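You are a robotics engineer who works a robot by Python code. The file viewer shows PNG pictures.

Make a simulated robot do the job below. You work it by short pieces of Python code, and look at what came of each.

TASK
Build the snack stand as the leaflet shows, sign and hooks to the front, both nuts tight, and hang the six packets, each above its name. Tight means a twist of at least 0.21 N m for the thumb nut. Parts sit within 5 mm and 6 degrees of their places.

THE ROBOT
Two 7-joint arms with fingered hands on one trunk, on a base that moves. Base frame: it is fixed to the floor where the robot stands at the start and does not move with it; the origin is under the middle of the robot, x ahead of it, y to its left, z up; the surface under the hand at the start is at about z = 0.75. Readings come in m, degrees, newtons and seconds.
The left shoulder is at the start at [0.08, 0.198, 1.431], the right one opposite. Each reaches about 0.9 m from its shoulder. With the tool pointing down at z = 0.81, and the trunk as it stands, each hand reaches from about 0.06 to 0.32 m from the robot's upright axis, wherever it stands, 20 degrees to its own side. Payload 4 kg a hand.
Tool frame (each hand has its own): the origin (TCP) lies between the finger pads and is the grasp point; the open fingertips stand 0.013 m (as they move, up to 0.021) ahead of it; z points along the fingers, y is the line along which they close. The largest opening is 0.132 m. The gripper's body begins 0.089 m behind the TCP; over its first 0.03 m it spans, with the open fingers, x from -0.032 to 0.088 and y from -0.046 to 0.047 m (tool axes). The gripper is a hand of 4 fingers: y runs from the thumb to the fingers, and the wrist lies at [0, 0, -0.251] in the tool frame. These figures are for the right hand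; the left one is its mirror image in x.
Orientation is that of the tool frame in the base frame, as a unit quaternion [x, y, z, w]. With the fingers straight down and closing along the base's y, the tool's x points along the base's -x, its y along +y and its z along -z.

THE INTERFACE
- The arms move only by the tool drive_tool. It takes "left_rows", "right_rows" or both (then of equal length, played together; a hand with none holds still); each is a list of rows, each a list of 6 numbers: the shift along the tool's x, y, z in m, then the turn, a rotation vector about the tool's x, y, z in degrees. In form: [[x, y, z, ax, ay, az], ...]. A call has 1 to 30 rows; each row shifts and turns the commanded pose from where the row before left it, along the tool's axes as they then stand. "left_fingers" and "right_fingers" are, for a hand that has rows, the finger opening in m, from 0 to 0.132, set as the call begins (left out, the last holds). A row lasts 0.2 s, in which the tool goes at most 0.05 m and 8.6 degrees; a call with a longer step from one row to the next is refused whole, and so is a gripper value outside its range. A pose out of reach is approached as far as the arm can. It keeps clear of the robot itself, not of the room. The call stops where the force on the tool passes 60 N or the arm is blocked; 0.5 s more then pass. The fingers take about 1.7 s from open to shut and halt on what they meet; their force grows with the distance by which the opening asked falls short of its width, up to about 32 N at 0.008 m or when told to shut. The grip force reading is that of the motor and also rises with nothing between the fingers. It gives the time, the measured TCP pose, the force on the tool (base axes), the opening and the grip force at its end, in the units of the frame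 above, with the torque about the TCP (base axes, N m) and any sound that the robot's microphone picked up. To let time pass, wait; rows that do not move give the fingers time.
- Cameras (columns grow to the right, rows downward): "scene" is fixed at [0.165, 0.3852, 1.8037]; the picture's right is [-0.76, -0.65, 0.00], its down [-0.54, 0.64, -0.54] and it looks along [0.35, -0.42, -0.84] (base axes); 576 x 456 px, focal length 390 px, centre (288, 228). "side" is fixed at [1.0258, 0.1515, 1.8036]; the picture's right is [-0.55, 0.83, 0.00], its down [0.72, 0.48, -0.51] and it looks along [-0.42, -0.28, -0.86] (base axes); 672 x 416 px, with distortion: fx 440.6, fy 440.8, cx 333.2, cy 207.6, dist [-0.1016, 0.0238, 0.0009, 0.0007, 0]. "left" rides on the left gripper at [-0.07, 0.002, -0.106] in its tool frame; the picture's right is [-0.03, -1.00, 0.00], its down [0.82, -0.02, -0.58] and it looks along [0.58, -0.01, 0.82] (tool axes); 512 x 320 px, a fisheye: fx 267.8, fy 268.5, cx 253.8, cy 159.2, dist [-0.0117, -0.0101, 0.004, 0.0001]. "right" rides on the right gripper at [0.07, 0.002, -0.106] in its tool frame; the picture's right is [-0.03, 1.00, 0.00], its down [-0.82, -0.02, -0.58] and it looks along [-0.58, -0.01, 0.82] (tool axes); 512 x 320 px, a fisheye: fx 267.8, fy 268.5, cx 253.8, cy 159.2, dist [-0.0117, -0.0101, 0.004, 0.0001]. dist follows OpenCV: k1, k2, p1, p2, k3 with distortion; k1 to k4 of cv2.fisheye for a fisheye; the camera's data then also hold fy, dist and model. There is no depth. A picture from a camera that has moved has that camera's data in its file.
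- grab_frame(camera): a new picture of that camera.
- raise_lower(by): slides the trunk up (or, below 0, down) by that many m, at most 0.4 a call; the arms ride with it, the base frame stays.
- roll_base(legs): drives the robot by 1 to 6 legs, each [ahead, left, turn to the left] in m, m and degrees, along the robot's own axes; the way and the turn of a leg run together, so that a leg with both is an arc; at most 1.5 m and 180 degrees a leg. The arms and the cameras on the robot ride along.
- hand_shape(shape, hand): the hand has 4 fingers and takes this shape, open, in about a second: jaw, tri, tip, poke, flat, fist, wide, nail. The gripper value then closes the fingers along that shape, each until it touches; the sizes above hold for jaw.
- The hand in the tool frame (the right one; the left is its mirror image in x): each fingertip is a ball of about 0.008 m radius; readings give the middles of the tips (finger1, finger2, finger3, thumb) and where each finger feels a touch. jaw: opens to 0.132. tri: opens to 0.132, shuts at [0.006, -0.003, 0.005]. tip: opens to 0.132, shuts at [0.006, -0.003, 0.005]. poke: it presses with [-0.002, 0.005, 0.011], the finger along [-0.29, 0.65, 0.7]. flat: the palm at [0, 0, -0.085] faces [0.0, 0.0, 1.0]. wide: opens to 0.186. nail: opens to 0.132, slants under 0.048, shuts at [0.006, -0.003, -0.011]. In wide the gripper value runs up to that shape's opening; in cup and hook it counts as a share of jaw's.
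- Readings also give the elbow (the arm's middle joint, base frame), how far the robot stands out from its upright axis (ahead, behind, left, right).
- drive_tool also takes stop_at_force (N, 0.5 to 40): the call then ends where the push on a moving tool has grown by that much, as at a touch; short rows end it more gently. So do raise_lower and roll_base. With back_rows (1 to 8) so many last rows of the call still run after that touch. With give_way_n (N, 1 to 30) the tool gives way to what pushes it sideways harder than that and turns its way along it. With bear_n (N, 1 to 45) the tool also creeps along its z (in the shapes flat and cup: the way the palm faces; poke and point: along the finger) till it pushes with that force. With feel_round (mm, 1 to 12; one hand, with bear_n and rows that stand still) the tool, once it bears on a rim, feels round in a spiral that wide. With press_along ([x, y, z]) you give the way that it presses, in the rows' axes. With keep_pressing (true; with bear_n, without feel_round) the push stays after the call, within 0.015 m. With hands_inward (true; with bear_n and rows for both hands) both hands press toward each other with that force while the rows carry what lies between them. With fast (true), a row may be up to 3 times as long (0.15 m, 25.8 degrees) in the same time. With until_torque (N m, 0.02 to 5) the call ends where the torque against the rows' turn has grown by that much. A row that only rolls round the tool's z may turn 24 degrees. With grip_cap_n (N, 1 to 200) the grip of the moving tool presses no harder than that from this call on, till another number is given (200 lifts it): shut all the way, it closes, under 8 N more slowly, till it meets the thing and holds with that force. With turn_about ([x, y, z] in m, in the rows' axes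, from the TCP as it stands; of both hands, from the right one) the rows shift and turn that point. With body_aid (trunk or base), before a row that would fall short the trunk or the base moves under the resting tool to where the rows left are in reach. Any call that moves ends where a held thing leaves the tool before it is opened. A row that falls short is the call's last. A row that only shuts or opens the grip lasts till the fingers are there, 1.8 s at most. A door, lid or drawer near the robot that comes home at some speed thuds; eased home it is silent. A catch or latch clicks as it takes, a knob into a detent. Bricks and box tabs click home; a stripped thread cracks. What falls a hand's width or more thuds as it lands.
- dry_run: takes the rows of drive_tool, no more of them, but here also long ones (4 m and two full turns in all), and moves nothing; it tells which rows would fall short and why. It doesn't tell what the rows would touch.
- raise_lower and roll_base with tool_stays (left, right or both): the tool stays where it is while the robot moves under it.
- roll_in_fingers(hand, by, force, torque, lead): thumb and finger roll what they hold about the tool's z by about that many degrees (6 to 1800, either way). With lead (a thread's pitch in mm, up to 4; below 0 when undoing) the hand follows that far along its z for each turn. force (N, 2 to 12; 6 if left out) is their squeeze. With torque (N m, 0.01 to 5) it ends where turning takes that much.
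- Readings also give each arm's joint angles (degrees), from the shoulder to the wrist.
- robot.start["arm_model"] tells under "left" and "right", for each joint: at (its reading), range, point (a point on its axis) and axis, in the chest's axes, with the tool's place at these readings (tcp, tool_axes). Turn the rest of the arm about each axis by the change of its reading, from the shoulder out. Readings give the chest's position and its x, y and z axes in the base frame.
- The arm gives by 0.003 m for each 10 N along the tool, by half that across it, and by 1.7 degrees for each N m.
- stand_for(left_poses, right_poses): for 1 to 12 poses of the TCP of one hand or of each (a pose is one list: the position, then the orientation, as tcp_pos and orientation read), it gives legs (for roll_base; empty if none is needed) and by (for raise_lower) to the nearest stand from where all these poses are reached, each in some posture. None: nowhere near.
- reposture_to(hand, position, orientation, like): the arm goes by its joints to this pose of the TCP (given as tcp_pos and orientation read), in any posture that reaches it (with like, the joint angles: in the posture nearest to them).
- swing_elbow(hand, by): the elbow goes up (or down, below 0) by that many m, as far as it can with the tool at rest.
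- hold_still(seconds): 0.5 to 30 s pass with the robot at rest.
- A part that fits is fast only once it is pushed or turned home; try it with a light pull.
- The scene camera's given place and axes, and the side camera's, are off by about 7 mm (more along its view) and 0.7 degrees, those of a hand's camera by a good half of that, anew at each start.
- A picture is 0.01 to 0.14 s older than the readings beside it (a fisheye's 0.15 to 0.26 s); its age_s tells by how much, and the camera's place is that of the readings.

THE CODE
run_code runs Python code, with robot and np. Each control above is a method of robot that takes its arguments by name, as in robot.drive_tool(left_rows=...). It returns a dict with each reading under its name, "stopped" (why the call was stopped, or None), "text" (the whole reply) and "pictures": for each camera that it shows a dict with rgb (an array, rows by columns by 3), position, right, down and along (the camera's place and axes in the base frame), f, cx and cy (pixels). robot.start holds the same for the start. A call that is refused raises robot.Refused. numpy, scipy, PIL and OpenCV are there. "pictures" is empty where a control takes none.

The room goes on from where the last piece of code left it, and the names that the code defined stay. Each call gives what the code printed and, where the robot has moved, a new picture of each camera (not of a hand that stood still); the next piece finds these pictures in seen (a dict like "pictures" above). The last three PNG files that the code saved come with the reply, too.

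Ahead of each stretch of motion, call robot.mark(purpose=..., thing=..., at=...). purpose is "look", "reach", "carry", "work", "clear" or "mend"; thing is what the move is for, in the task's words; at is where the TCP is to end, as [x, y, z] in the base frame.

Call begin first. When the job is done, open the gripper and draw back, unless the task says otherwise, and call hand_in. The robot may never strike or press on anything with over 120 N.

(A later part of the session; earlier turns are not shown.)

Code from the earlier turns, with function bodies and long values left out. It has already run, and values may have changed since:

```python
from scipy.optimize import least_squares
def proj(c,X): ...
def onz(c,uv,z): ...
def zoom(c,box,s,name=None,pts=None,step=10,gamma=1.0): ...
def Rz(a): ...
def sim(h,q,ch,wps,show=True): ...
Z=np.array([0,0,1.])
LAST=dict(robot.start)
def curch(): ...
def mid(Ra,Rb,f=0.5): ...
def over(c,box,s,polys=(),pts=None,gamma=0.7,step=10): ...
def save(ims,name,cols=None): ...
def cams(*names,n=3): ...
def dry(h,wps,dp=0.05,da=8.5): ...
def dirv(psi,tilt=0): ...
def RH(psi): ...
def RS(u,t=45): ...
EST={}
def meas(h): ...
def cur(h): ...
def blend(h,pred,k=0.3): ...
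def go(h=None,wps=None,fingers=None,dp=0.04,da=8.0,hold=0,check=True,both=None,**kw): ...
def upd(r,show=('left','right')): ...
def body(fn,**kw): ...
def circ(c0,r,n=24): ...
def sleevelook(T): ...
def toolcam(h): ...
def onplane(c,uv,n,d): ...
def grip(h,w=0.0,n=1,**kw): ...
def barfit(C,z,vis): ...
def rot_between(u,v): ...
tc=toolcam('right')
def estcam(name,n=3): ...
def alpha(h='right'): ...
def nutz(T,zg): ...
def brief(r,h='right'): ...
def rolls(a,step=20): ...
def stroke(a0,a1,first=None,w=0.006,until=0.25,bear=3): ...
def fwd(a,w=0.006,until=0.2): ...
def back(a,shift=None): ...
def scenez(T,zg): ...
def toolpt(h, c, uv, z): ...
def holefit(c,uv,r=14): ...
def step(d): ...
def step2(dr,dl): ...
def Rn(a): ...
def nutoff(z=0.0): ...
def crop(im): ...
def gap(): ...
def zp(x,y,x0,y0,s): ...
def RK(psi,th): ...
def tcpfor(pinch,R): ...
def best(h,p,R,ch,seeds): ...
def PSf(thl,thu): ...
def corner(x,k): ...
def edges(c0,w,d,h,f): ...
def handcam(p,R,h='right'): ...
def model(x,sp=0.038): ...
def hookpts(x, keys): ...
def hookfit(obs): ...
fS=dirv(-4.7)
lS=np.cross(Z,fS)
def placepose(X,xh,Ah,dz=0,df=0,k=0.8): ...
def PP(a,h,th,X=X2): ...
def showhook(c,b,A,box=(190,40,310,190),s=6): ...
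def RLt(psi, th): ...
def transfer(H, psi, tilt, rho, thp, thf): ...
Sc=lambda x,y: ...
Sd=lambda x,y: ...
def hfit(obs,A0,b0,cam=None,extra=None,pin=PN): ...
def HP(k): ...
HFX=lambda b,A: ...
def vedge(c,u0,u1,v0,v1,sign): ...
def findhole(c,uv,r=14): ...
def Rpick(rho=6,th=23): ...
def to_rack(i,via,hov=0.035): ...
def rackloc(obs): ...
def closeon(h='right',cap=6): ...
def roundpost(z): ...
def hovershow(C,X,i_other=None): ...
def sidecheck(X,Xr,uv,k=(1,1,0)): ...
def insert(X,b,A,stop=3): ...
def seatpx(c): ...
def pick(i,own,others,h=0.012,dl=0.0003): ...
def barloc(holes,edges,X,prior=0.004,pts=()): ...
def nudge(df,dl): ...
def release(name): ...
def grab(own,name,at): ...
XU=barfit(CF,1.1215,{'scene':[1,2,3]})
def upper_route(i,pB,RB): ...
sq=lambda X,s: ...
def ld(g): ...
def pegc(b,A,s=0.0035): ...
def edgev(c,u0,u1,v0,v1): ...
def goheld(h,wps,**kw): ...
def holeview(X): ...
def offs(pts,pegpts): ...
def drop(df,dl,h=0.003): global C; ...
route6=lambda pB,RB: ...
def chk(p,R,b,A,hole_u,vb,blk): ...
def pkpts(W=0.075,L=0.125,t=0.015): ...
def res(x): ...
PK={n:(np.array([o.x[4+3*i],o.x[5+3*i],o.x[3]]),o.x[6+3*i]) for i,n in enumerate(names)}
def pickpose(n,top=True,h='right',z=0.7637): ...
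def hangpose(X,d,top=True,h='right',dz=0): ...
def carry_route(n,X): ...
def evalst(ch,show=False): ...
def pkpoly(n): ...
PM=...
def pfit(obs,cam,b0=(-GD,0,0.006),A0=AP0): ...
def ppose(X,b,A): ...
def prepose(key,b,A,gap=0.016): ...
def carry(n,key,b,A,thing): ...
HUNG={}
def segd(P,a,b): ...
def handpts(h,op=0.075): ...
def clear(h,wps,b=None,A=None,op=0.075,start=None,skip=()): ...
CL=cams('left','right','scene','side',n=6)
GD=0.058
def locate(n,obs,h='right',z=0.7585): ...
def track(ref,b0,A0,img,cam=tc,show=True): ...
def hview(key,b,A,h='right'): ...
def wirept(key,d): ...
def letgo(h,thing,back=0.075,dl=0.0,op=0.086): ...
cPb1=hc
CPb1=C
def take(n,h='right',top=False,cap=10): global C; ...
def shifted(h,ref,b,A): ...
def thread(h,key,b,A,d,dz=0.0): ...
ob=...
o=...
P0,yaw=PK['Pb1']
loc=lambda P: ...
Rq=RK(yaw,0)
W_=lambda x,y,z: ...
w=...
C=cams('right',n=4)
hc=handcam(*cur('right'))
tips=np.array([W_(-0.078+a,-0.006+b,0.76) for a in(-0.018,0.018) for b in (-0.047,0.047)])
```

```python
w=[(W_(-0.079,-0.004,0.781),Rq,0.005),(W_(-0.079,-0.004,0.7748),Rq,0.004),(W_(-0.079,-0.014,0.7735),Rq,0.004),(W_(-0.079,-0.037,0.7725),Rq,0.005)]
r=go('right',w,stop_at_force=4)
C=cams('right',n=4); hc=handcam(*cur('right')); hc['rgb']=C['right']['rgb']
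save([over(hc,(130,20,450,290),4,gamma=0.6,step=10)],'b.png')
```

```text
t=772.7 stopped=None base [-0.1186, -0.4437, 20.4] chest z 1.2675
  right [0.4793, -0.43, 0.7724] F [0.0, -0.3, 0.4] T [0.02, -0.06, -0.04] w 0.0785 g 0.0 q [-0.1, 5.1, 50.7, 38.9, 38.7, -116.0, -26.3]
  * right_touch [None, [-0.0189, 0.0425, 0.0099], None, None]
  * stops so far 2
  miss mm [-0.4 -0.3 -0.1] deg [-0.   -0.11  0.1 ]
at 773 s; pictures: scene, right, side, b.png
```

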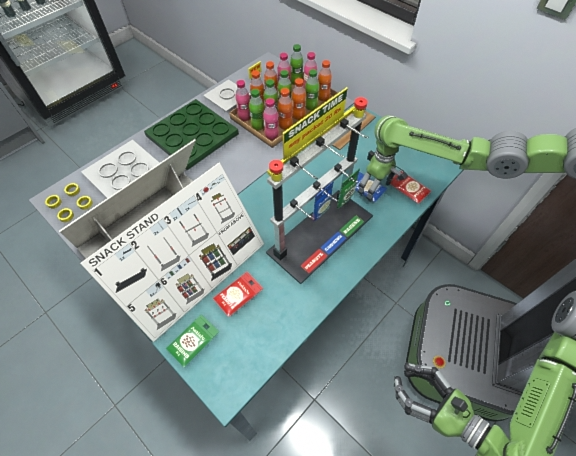

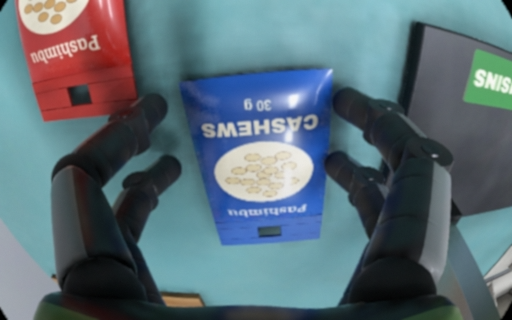

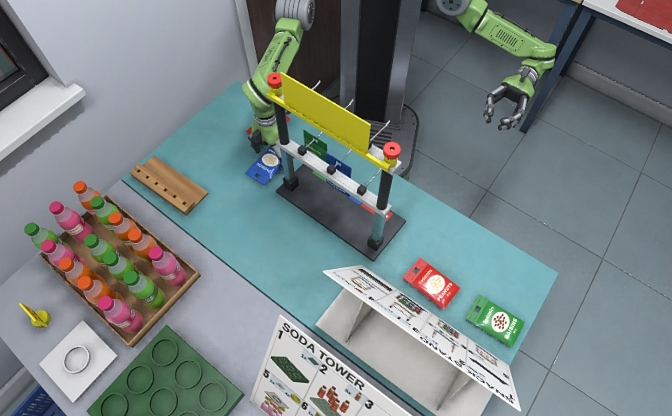

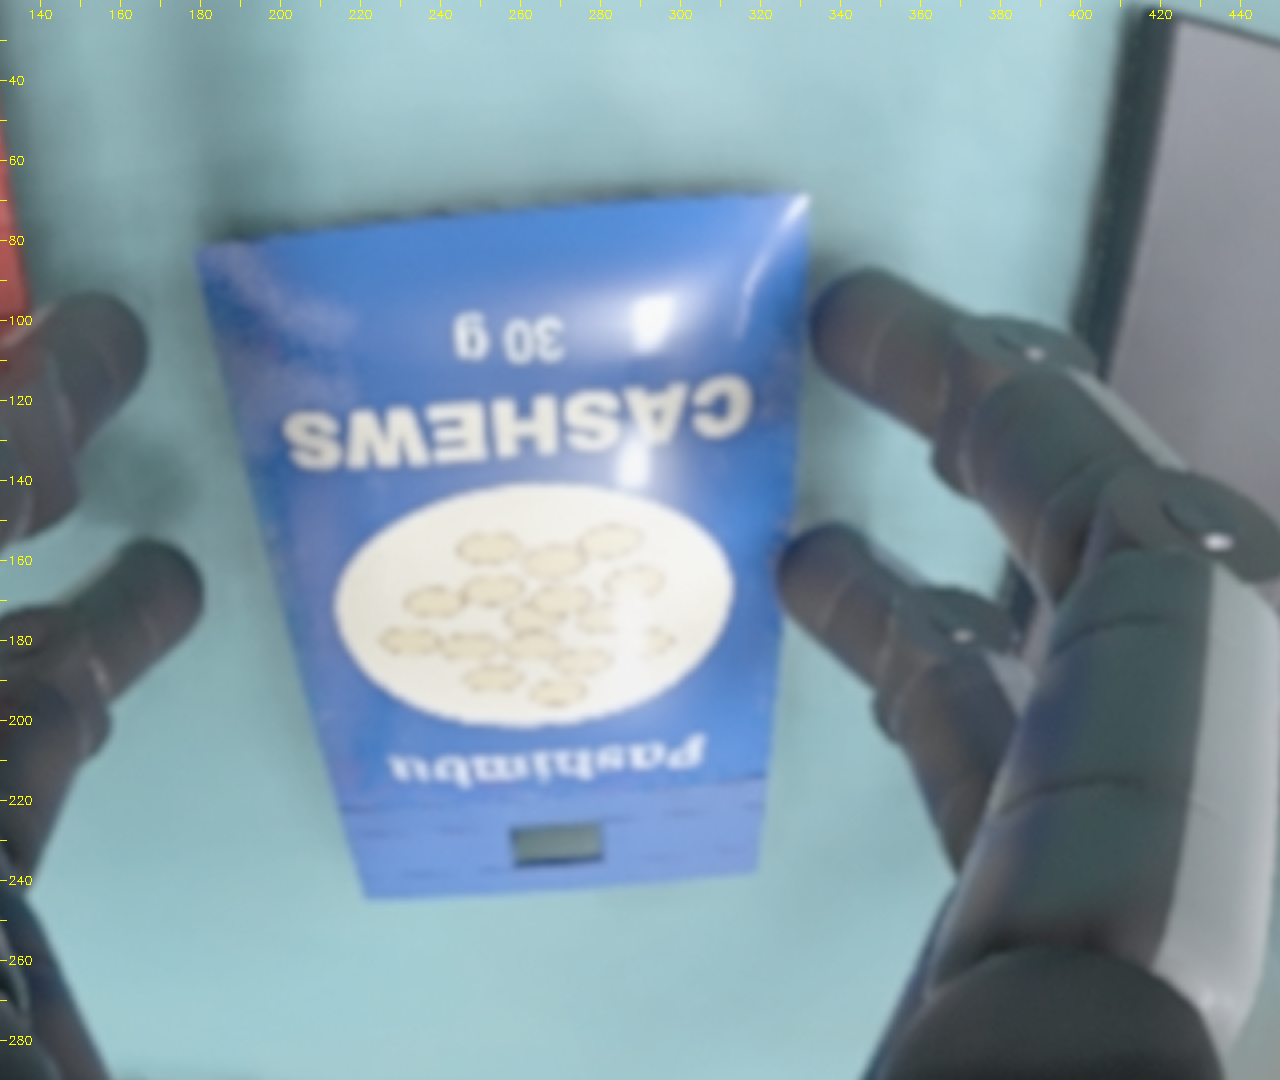

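```python
locate('Pb1',{'TR':(221,245),'TL':(319,238),'HR':(214.5,222.5),'HL':(321.3,213.5),'BR':(179,81.5),'BL':(332.7,67.7),'hBR':(257.3,226.5),'hBL':(280.7,224.7),'hTR':(258.5,237),'hTL':(281,235.5)})
P1,yaw1=PK['Pb1']; print(P1)
pp,Rp=pickpose('Pb1',False,z=0.766)
print('plate edge',np.round((onz(hc,np.array([(423,24),(407,110)]),0.760)-P1)@Rz(yaw1)*1000,1).tolist(),'post',np.round((XU[4]-P1)@Rz(yaw1)*1000,1))
clear('right',[(pp+0.006*Z,Rp),(pp,Rp)],op=0.083)
```

```text
shift mm [ -0.5 -26.4   0.7] yaw -0.7 res 0.93
[ 0.56082231 -0.42529781  0.75924748]
plate edge [[-137.2, 85.6, 0.8], [-88.8, 82.0, 0.8]] post [-26.7 100.7 363. ]
   post 4 (np.float64(0.017), [0.503, -0.425, 0.772])
   bar L (np.float64(0.03), [0.503, -0.425, 0.772])
   packet L3 -0.03 (np.float64(0.067), [0.503, -0.425, 0.772])
   bar U (np.float64(0.069), [0.503, -0.425, 0.772])
at 773 s; pictures: none, as the robot has not moved
```

```python
robot.mark(purpose='reach',thing='blue CASHEWS packet',at=[float(v) for v in pp])
def take(n,h='right',top=False,cap=10,pre=None):
    pp,Rp=pickpose(n,top,h,z=0.766)
    r=go(h,(pre or [(pp+0.016*Z,Rp,0.02)])+[(pp,Rp,0.008)],fingers=0.083)
    r=upd(robot.drive_tool(**{h+'_rows':[[0.]*6]*5},bear_n=5),(h,))
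    r=upd(robot.drive_tool(**{h+'_rows':[[0.]*6]*5,h+'_fingers':0.0},grip_cap_n=cap),(h,)); p,R=meas(h); EST[h]=(p-0.0015*Z,R)
    ref=cams(h,n=3)[h]
    save([over(ref,(130,0,380,260),4,gamma=0.7,step=10)],'b.png'); return ref
p,R=cur('right')
cg=take('Pb1',pre=[(p+[0.005,0.004,0.001],mid(R,Rp,0.6),0.006),(pp+0.004*Z,Rp,0.01)])
```

```text
t=774.0 stopped=None base [-0.1186, -0.4437, 20.4] chest z 1.2675
  right [0.5034, -0.424, 0.7663] F [-0.7, 0.7, 0.6] T [-0.02, 0.03, 0.0] w 0.0814 g 0.1 q [0.2, 13.4, 43.9, 34.7, 36.7, -112.1, -32.5]
  * stops so far 2
  miss mm [0.6 0.6 0.3] deg [-0.11  0.    0.08]
t=775.2 stopped=None base [-0.1186, -0.4437, 20.4] chest z 1.2688
  right [0.5031, -0.4245, 0.7641] F [-0.63, -0.34, 3.03] T [-0.01, -0.01, 0.0] w 0.0824 g 0.1 q [0.2, 13.6, 43.4, 34.7, 36.3, -111.3, -32.9]
  * right_touch [[0.0199, 0.0506, 0.0142], [-0.015, 0.0521, 0.0141], [-0.0168, -0.0521, 0.0133], None]
  * stops so far 2
t=777.0 stopped=None base [-0.1186, -0.4437, 20.4] chest z 1.2688
  right [0.504, -0.4228, 0.7634] F [-0.42, 0.29, 4.4] T [0.05, 0.01, 0.01] w 0.0685 g 10.1 q [0.2, 13.5, 43.4, 34.8, 36.3, -111.2, -32.9]
  * right_touch [[0.0189, 0.0381, 0.0065], [-0.0178, 0.0377, 0.0062], [-0.0177, -0.0393, 0.006], [0.0176, -0.0372, 0.0051]]
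  * stops so far 2
at 777 s; pictures: scene, right, side, b.png
```

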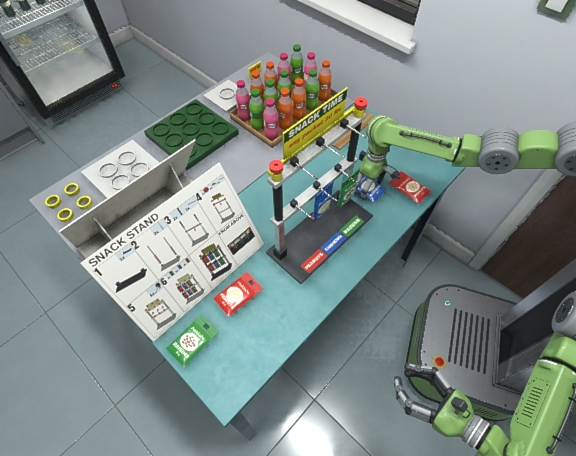

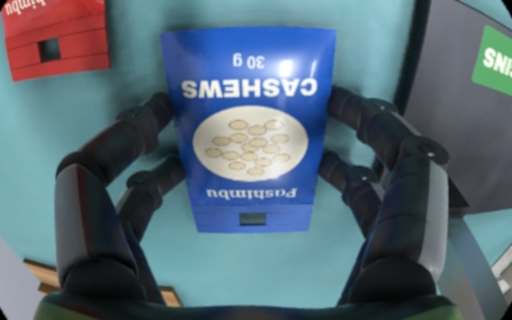

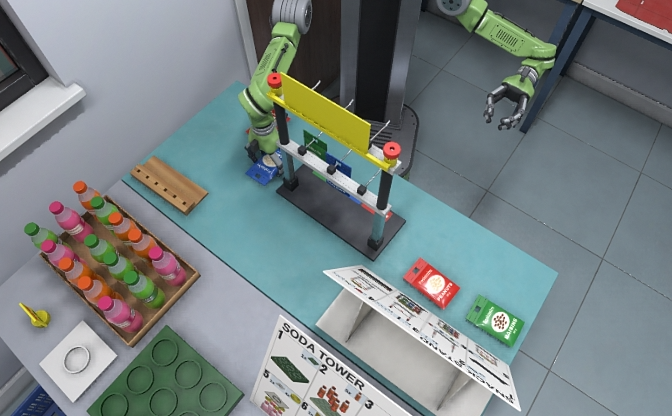

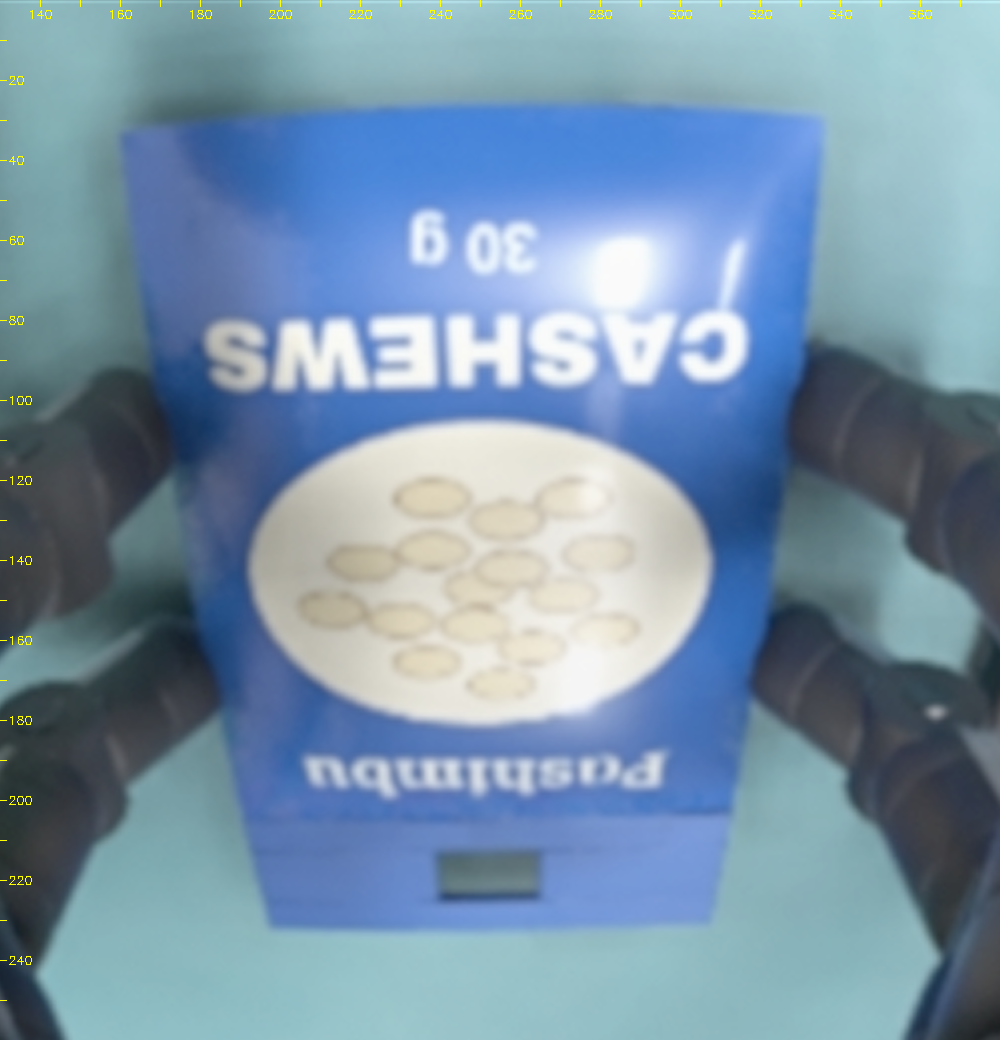

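```python
b0_,A0_=pfit({'TR':(197.3,231.7),'TL':(307.7,230.8),'HR':(190.7,204.7),'HL':(312.7,203.3),'BR':(160,33),'BL':(336,29.5),'hBR':(239,212.8),'hBL':(265.3,212.6),'hTR':(239.5,225),'hTL':(265,224.8)},tc,(-GD,0,0.006))
ph,Rh=prepose('U2',b0_,A0_); p,R=cur('right')
robot.mark(purpose='carry',thing='blue CASHEWS packet',at=[float(v) for v in ppose(wirept('U2',0.027),b0_,A0_)[0]])
w=[(p+0.015*Z,R,0.007),(np.array([0.495,-0.43,0.808]),RK(-2,20),0.012),(np.array([0.46,-0.42,0.86]),RK(-4,42),0.02),(np.array([0.412,-0.345,0.97]),RK(-4.7,68),0.027),(ph-0.03*fS-0.05*lS-0.02*Z,RK(-4.7,85),0.028),(ph,Rh,0.014)]
Q=sim('right',np.array(LAST['right_joint angles']),curch(),w+[ppose(wirept('U2',0.027),b0_,A0_)]); clear('right',w,b0_,A0_); print(dry('right',w)[:60])
r=goheld('right',w[:2],da=6); assert r['stopped'] is None and not shifted('right',cg,b0_,A0_)
r=goheld('right',w[2:],da=6)
C=cams('right','scene','side',n=5); bp,Ap=track(cg,b0_,A0_,C['right']); hview('U2',bp,Ap)
```

```text
hole in tool mm [-57.9  -0.7   4.8] rot [0.1 0.3 0.8] res 0.38
[ 0.504 -0.423  0.777] [   0   13   45   35   37 -113  -32] err 0.000 elbow [ 0.21 -0.53  1.05]
[ 0.495 -0.43   0.808] [  -4  -10   55   58   23 -103  -32] err 0.000 elbow [ 0.13 -0.55  1.01]
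[ 0.46 -0.42  0.86] [-15 -29  56  81   0 -89 -25] err 0.000 elbow [ 0.05 -0.58  0.99]
[ 0.412 -0.345  0.97 ] [-40 -30  54  88 -32 -92  -2] err 0.000 elbow [ 0.03 -0.59  0.99]
[ 0.42  -0.219  1.059] [-50  -5  48  67 -52 -93   5] err 0.000 elbow [ 0.07 -0.48  1.  ]
[ 0.454 -0.172  1.079] [-48   9  42  56 -60 -88   8] err 0.000 elbow [ 0.09 -0.43  1.03]
[ 0.516 -0.177  1.074] [-41  14  39  50 -62 -79   7] err 0.000 elbow [ 0.12 -0.43  1.03]
   wire U2 (np.float64(0.011), [0.454, -0.172, 1.079])
   post 4 (np.float64(0.018), [0.504, -0.423, 0.769])
   bar L (np.float64(0.029), [0.504, -0.423, 0.777])
   wire U3 (np.float64(0.031), [0.43, -0.206, 1.064])
every row is in reach
right fingertips at the last pose, as 
t=779.0 stopped=None base [-0.1186, -0.4437, 20.4] chest z 1.2688
  right [0.4938, -0.4317, 0.808] F [-0.1, 0.2, -1.3] T [0.0, 0.02, -0.01] w 0.0684 g 9.6 q [-4.0, -10.6, 55.4, 58.7, 23.2, -103.7, -31.8]
  * right_touch [[0.018, 0.0376, 0.005], [-0.0173, 0.0369, 0.0051], [-0.0184, -0.0366, 0.0048], [0.018, -0.0372, 0.0047]]
  * stops so far 2
  miss mm [-1.2 -1.7  0. ] deg [-0.45  0.08 -0.06]
   moved mm [-0.  -0.   0.1] deg [ 0.01 -0.01 -0.04]
t=784.2 stopped=None base [-0.1186, -0.4437, 20.4] chest z 1.2672
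  right [0.4564, -0.1722, 1.0757] F [-0.4, -0.5, -0.6] T [-0.03, 0.0, -0.01] w 0.0684 g 9.8 q [-47.8, 8.6, 41.9, 56.0, -59.7, -87.4, 7.3]
  * right_touch [[0.017, 0.0379, 0.0051], [-0.0183, 0.0374, 0.0045], [-0.0182, -0.0378, 0.0056], [0.0181, -0.0373, 0.0053]]
  * stops so far 2
  miss mm [ 2.3 -0.4 -2.8] deg [-0.19  0.08  0.22]
   moved mm [ 0.01 -0.05  0.38] deg [ 0.22  0.1  -0.04]
hole - tip (f,l,z) mm [-13.1  -0.   -2.8]
at 784 s; pictures: scene, right, side, b.png
```

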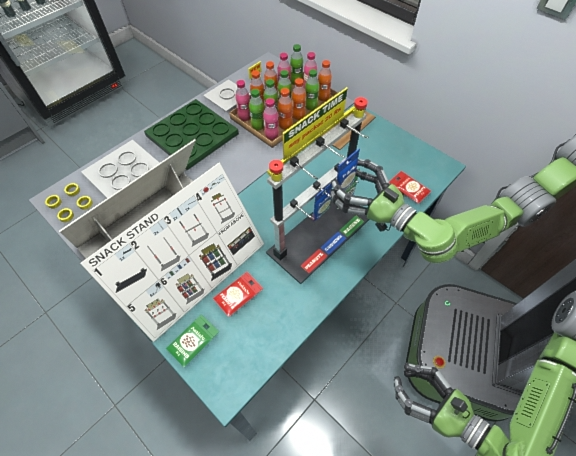

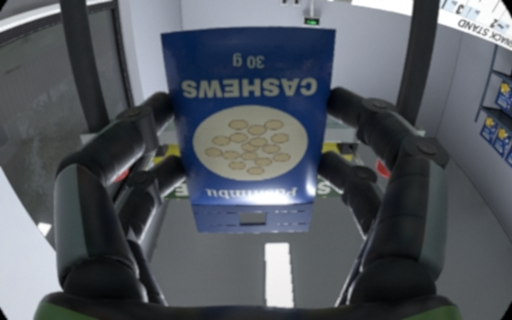

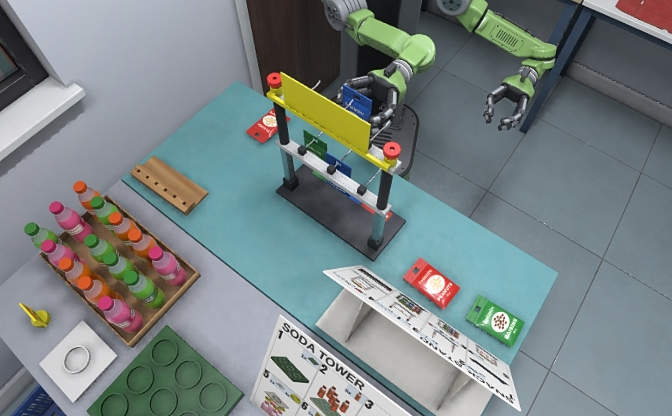

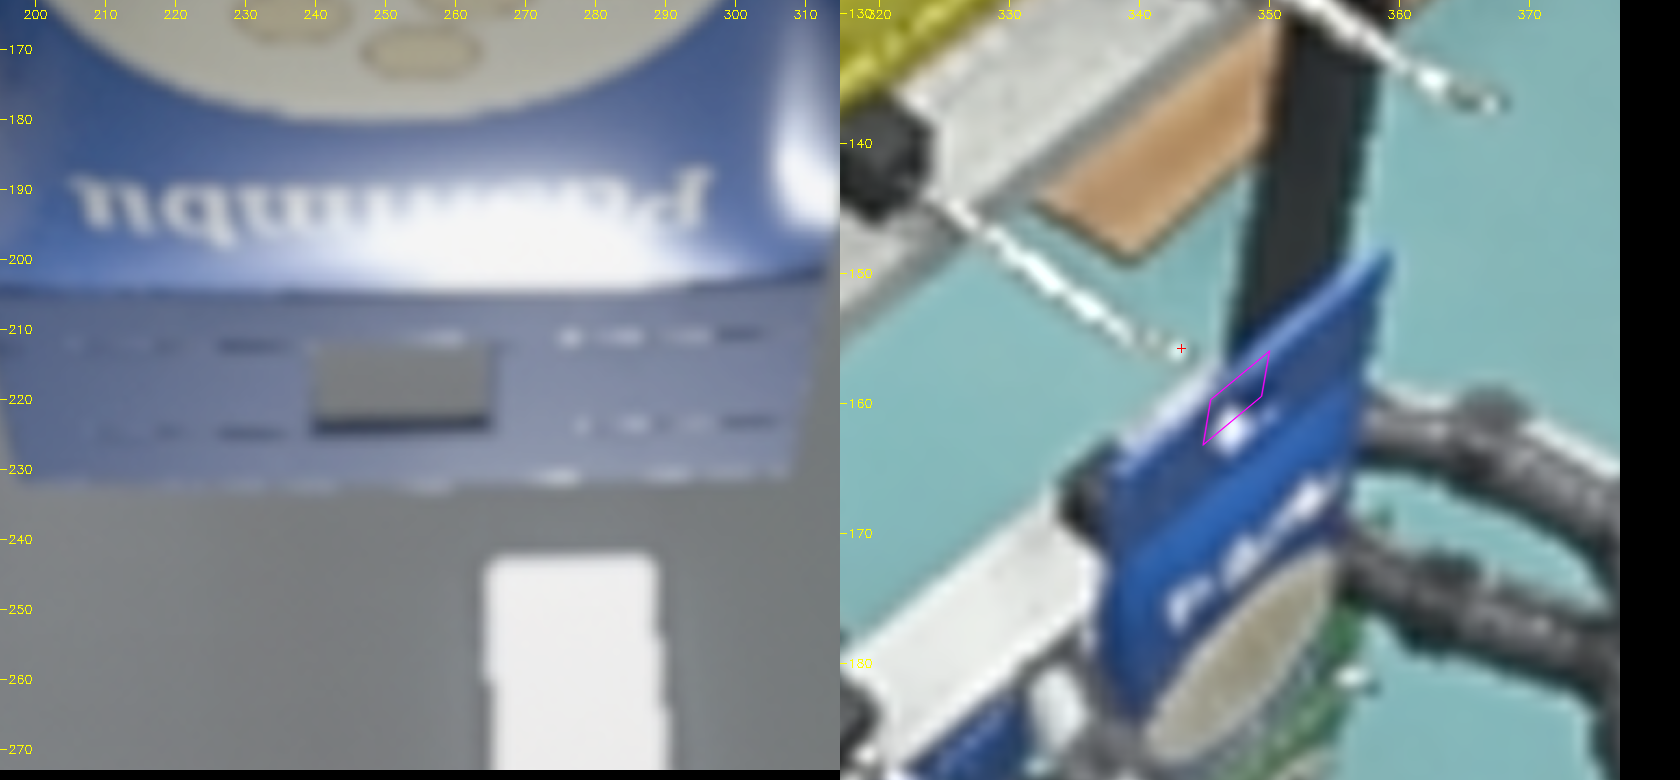

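```python
p,R=meas('right'); pe,Re=cur('right'); EST['right']=(0.7*p+0.3*pe,Re)
r=thread('right','U2',bp,Ap,0.027)
C=cams('right','scene','side',n=5); b_,A_=track(cg,b0_,A0_,C['right']); hview('U2',b_,A_)
```

```text
t=787.7 stopped=None base [-0.1186, -0.4437, 20.4] chest z 1.2672
  right [0.514, -0.1749, 1.0724] F [0.0, 1.4, -0.3] T [0.02, -0.03, -0.02] w 0.0684 g 10.2 q [-41.5, 14.2, 38.9, 51.1, -61.7, -79.4, 6.4]
  * right_touch [[0.0178, 0.0367, 0.0052], [-0.0183, 0.0374, 0.0046], [-0.0181, -0.0374, 0.0047], [0.0179, -0.0372, 0.0051]]
  * stops so far 2
  miss mm [-1.5  2.2  0.7] deg [-0.46  0.19 -0.08]
   moved mm [ 0.03 -0.05  0.36] deg [ 0.25  0.17 -0.04]
hole - tip (f,l,z) mm [44.6  2.3 -6.1]
at 788 s; pictures: scene, right, side, b.png
```

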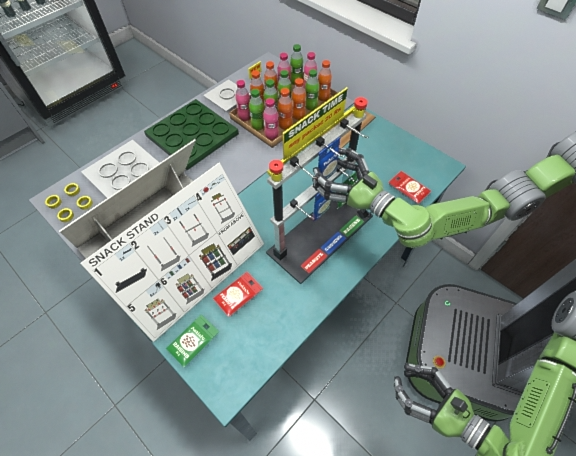

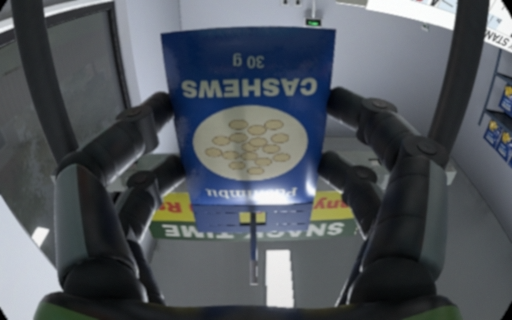

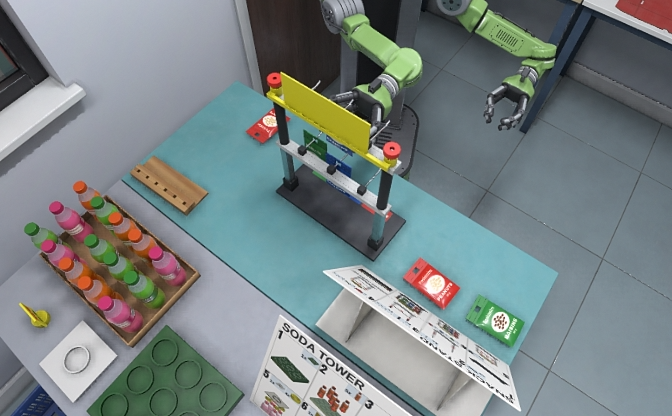

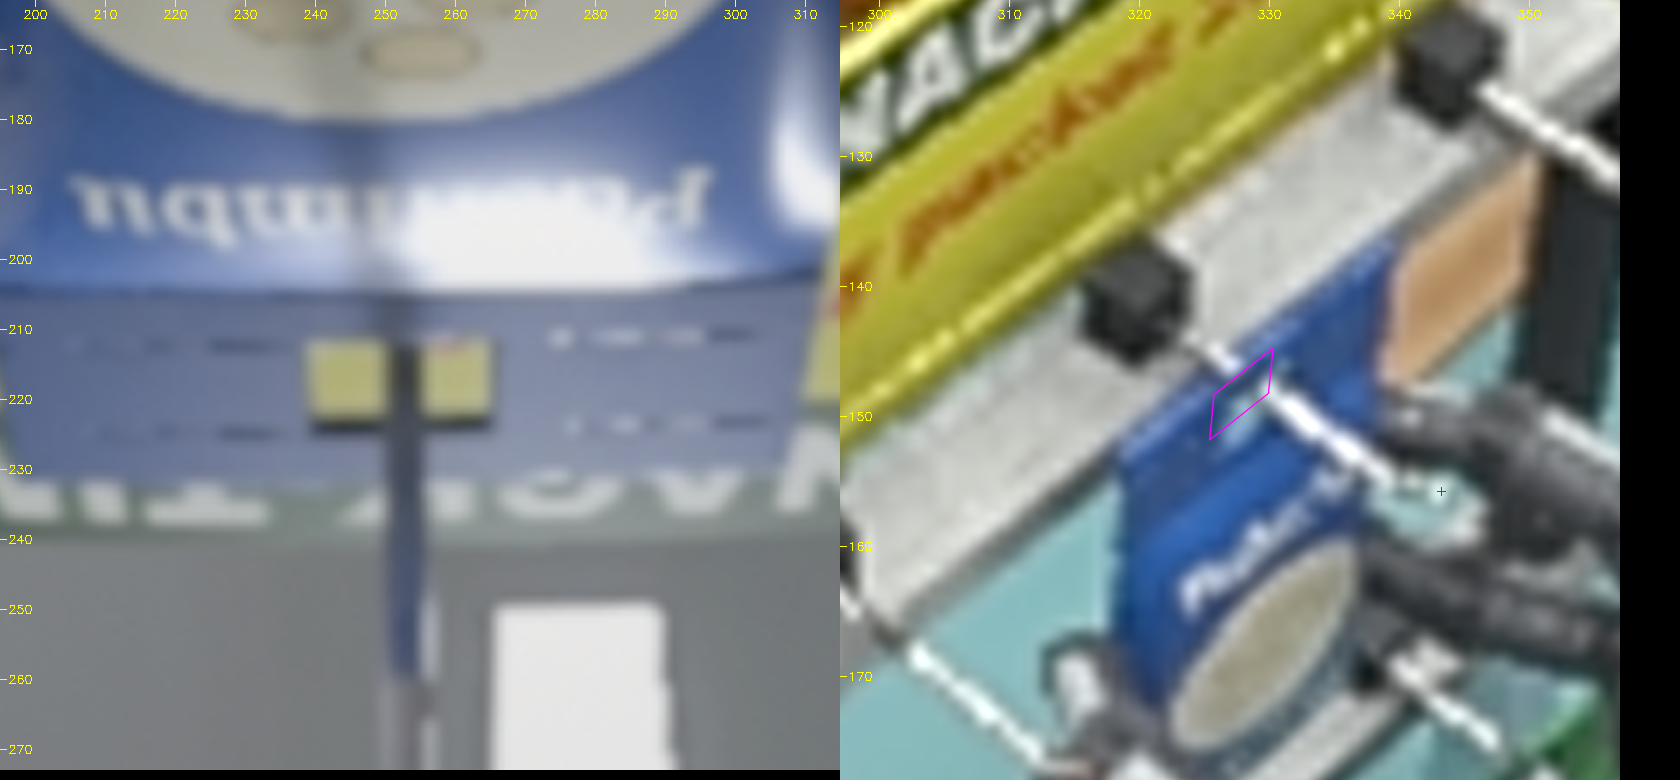

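```python
r=letgo('right','blue CASHEWS packet',back=0.075,op=0.086)
HUNG['U2']=wirept('U2',0.028)-0.005*Z
cH=cams('right',n=3)['right']
pp,Rp=pickpose('Pr2',False,z=0.766)
w=[(np.array([0.42,-0.33,0.97]),RK(-4.7,64)),(np.array([0.425,-0.43,0.86]),RK(-5,26)),(pp+0.035*Z,Rp,0.03)]
Q=sim('right',np.array(LAST['right_joint angles']),curch(),w); clear('right',w,op=0.086); print(np.round(np.array(Q)[:,:2]).tolist())
save([over(cH,(150,0,360,260),3.5,gamma=0.7,step=20)],'c.png')
```

```text
t=789.6 stopped=None base [-0.1186, -0.4437, 20.4] chest z 1.2672
  right [0.439, -0.1695, 1.0709] F [-0.1, 0.7, 0.2] T [-0.02, -0.01, 0.03] w 0.0832 g 0.1 q [-49.7, 7.9, 41.4, 57.0, -59.5, -89.5, 8.6]
  * stops so far 2
  miss mm [-1.2  1.2  0.5] deg [-0.16  0.13  0.11]
[ 0.42 -0.33  0.97] [-39 -26  56  85 -26 -95  -4] err 0.000 elbow [ 0.05 -0.56  0.99]
[ 0.425 -0.43   0.86 ] [ -11  -29   64   77   21 -111  -21] err 0.000 elbow [ 0.06 -0.58  1.  ]
[ 0.386 -0.519  0.801] [   8  -27   68   62   47 -130  -25] err 0.000 elbow [ 0.09 -0.58  1.02]
   wire L3 (np.float64(0.024), [0.421, -0.322, 0.975])
   packet L3 -0.03 (np.float64(0.034), [0.421, -0.35, 0.948])
   packet L3 0.00 (np.float64(0.041), [0.421, -0.322, 0.975])
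   wire L2 (np.float64(0.042), [0.432, -0.238, 1.028])
[[-49.0, 0.0], [-47.0, -7.0], [-45.0, -14.0], [-42.0, -20.0], [-39.0, -26.0], [-34.0, -29.0], [-29.0, -30.0], [-23.0, -31.0], [-17.0, -31.0], [-11.0, -29.0], [-6.0, -30.0], [-1.0, -29.0], [4.0, -28.0], [8.0, -27.0]]
at 790 s; pictures: scene, right, side, c.png
```

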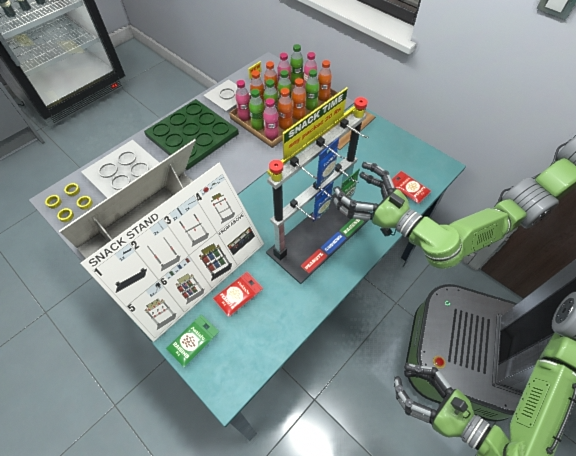

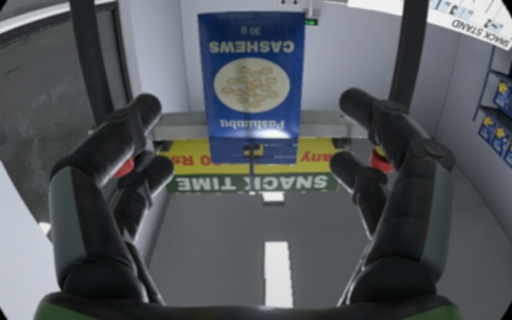

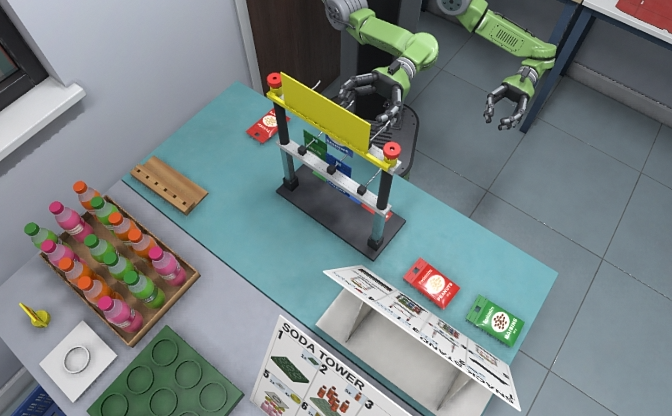

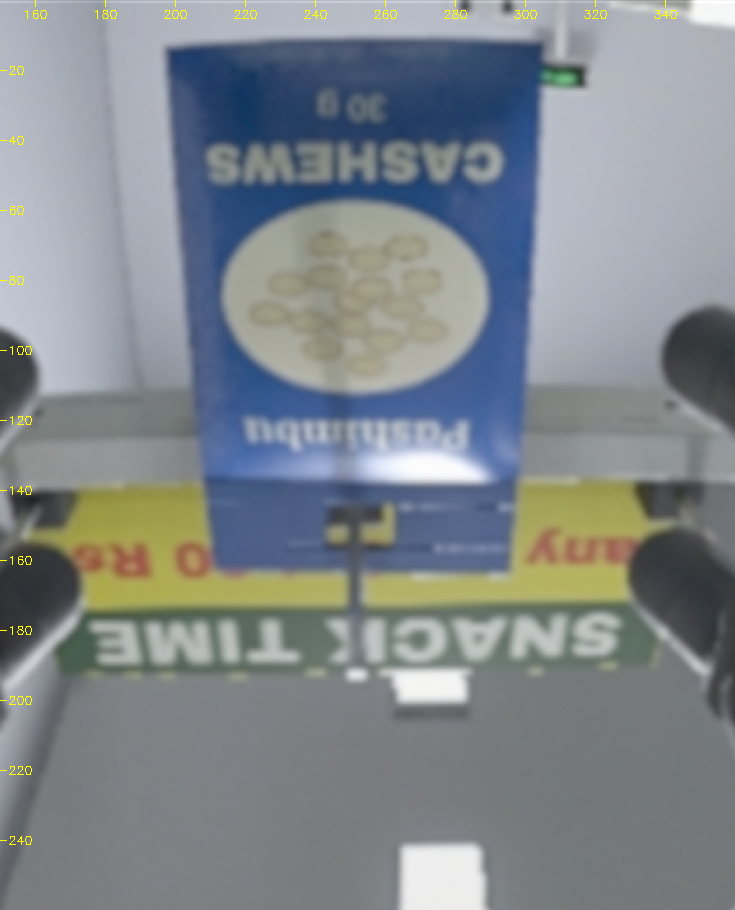

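```python
robot.mark(purpose='reach',thing='red PEANUTS packet',at=[float(v) for v in pp])
w[0]=(np.array([0.412,-0.33,0.97]),w[0][1])
r=go('right',w)
C=cams('right',n=4); hc=handcam(*cur('right')); hc['rgb']=C['right']['rgb']
save([over(hc,(150,0,360,230),4.5,polys=pkpoly('Pr2'),gamma=0.7,step=10)],'b.png')
```

```text
t=793.6 stopped=None base [-0.1186, -0.4437, 20.4] chest z 1.268
  right [0.3845, -0.5193, 0.8004] F [-0.2, -1.2, 0.1] T [0.0, -0.03, 0.02] w 0.0831 g 0.1 q [7.8, -27.5, 68.5, 62.7, 47.1, -130.2, -24.8]
  * stops so far 2
  miss mm [-1.5 -0.6 -0.6] deg [-0.12 -0.11  0.04]
at 794 s; pictures: scene, right, side, b.png
```

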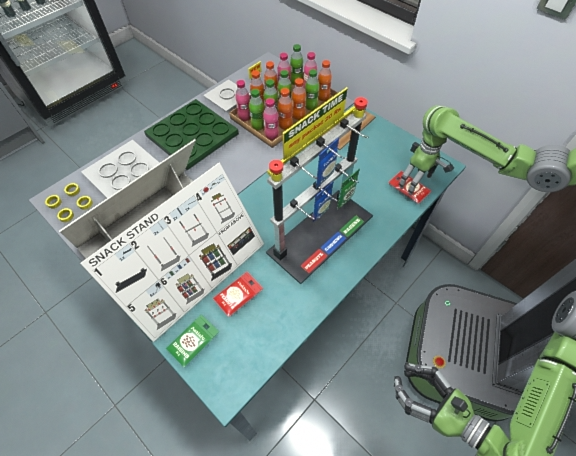

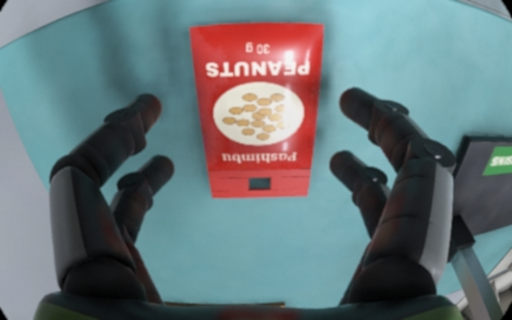

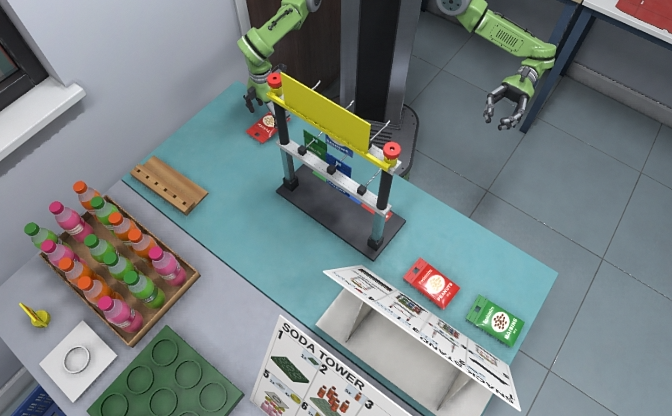

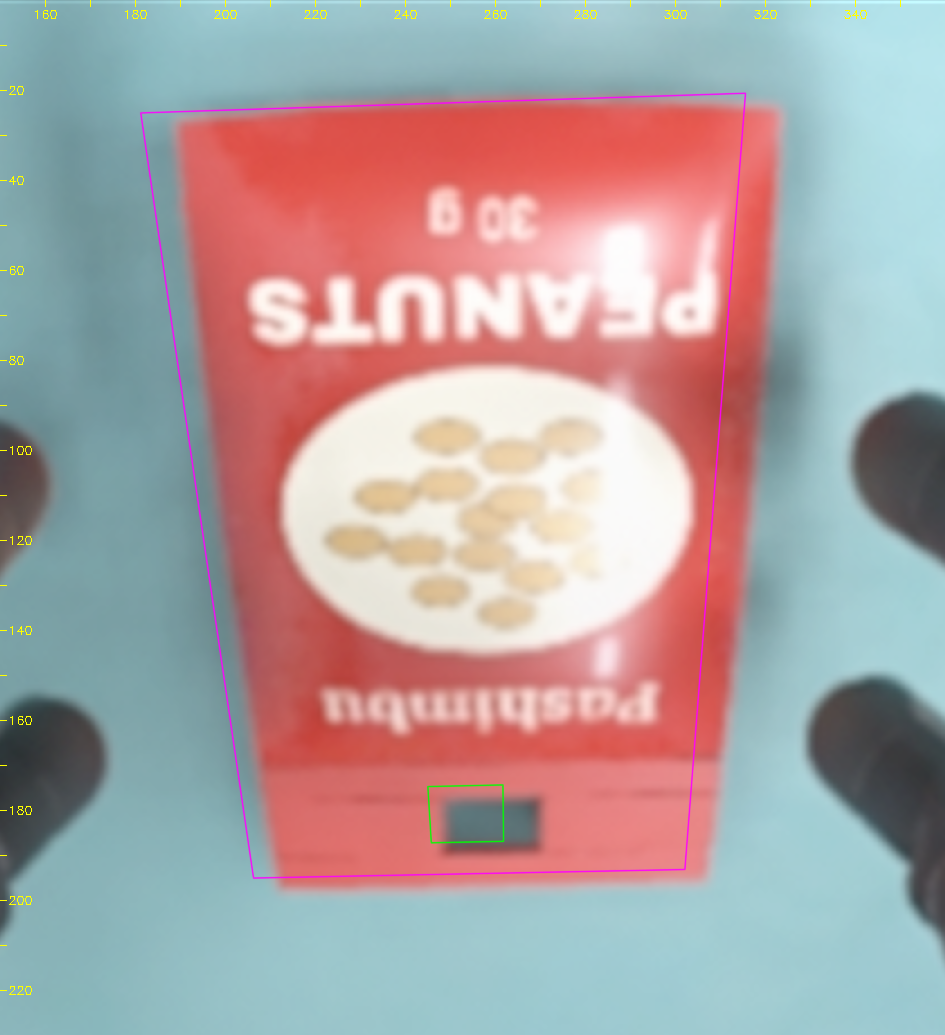

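```python
locate('Pr2',{'TR':(212,197.7),'TL':(307.3,195.7),'HR':(207.7,171),'HL':(310,168.7),'BR':(189,27.3),'BL':(324,23.3),'hBR':(248,177.3),'hBL':(270.2,177),'hTR':(248.2,189.7),'hTL':(269.8,189.3)})
cg=take('Pr2')
```

```text
shift mm [2.4 4.  0.8] yaw -5.5 res 0.82
t=794.6 stopped=None base [-0.1186, -0.4437, 20.4] chest z 1.268
  right [0.3871, -0.5141, 0.7656] F [0.1, 0.2, -0.4] T [0.03, -0.03, -0.03] w 0.0844 g 0.0 q [7.0, -24.3, 62.3, 61.1, 42.6, -123.0, -27.9]
  * stops so far 2
  miss mm [-1.3  0.5 -0.4] deg [-0.11  0.01 -0.38]
t=795.8 stopped=None base [-0.1186, -0.4437, 20.4] chest z 1.2688
  right [0.3867, -0.513, 0.7647] F [-0.4, -0.33, 3.43] T [0.14, -0.08, 0.03] w 0.0834 g 0.1 q [7.0, -24.3, 61.9, 61.4, 42.3, -122.3, -28.5]
  * right_touch [[0.0193, 0.0519, 0.0144], [-0.0171, 0.0515, 0.0145], [-0.0166, -0.052, 0.0143], None]
  * stops so far 2
t=797.4 stopped=None base [-0.1186, -0.4437, 20.4] chest z 1.2688
  right [0.3871, -0.5126, 0.7647] F [-0.3, 0.44, 4.72] T [0.09, -0.05, 0.01] w 0.0682 g 10.2 q [7.0, -24.2, 61.9, 61.3, 42.3, -122.3, -28.4]
  * right_touch [[0.0187, 0.0381, 0.0062], [-0.0171, 0.0385, 0.0075], [-0.0182, -0.0381, 0.0056], [0.0183, -0.0366, 0.004]]
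  * stops so far 2
at 797 s; pictures: scene, right, side, b.png
```

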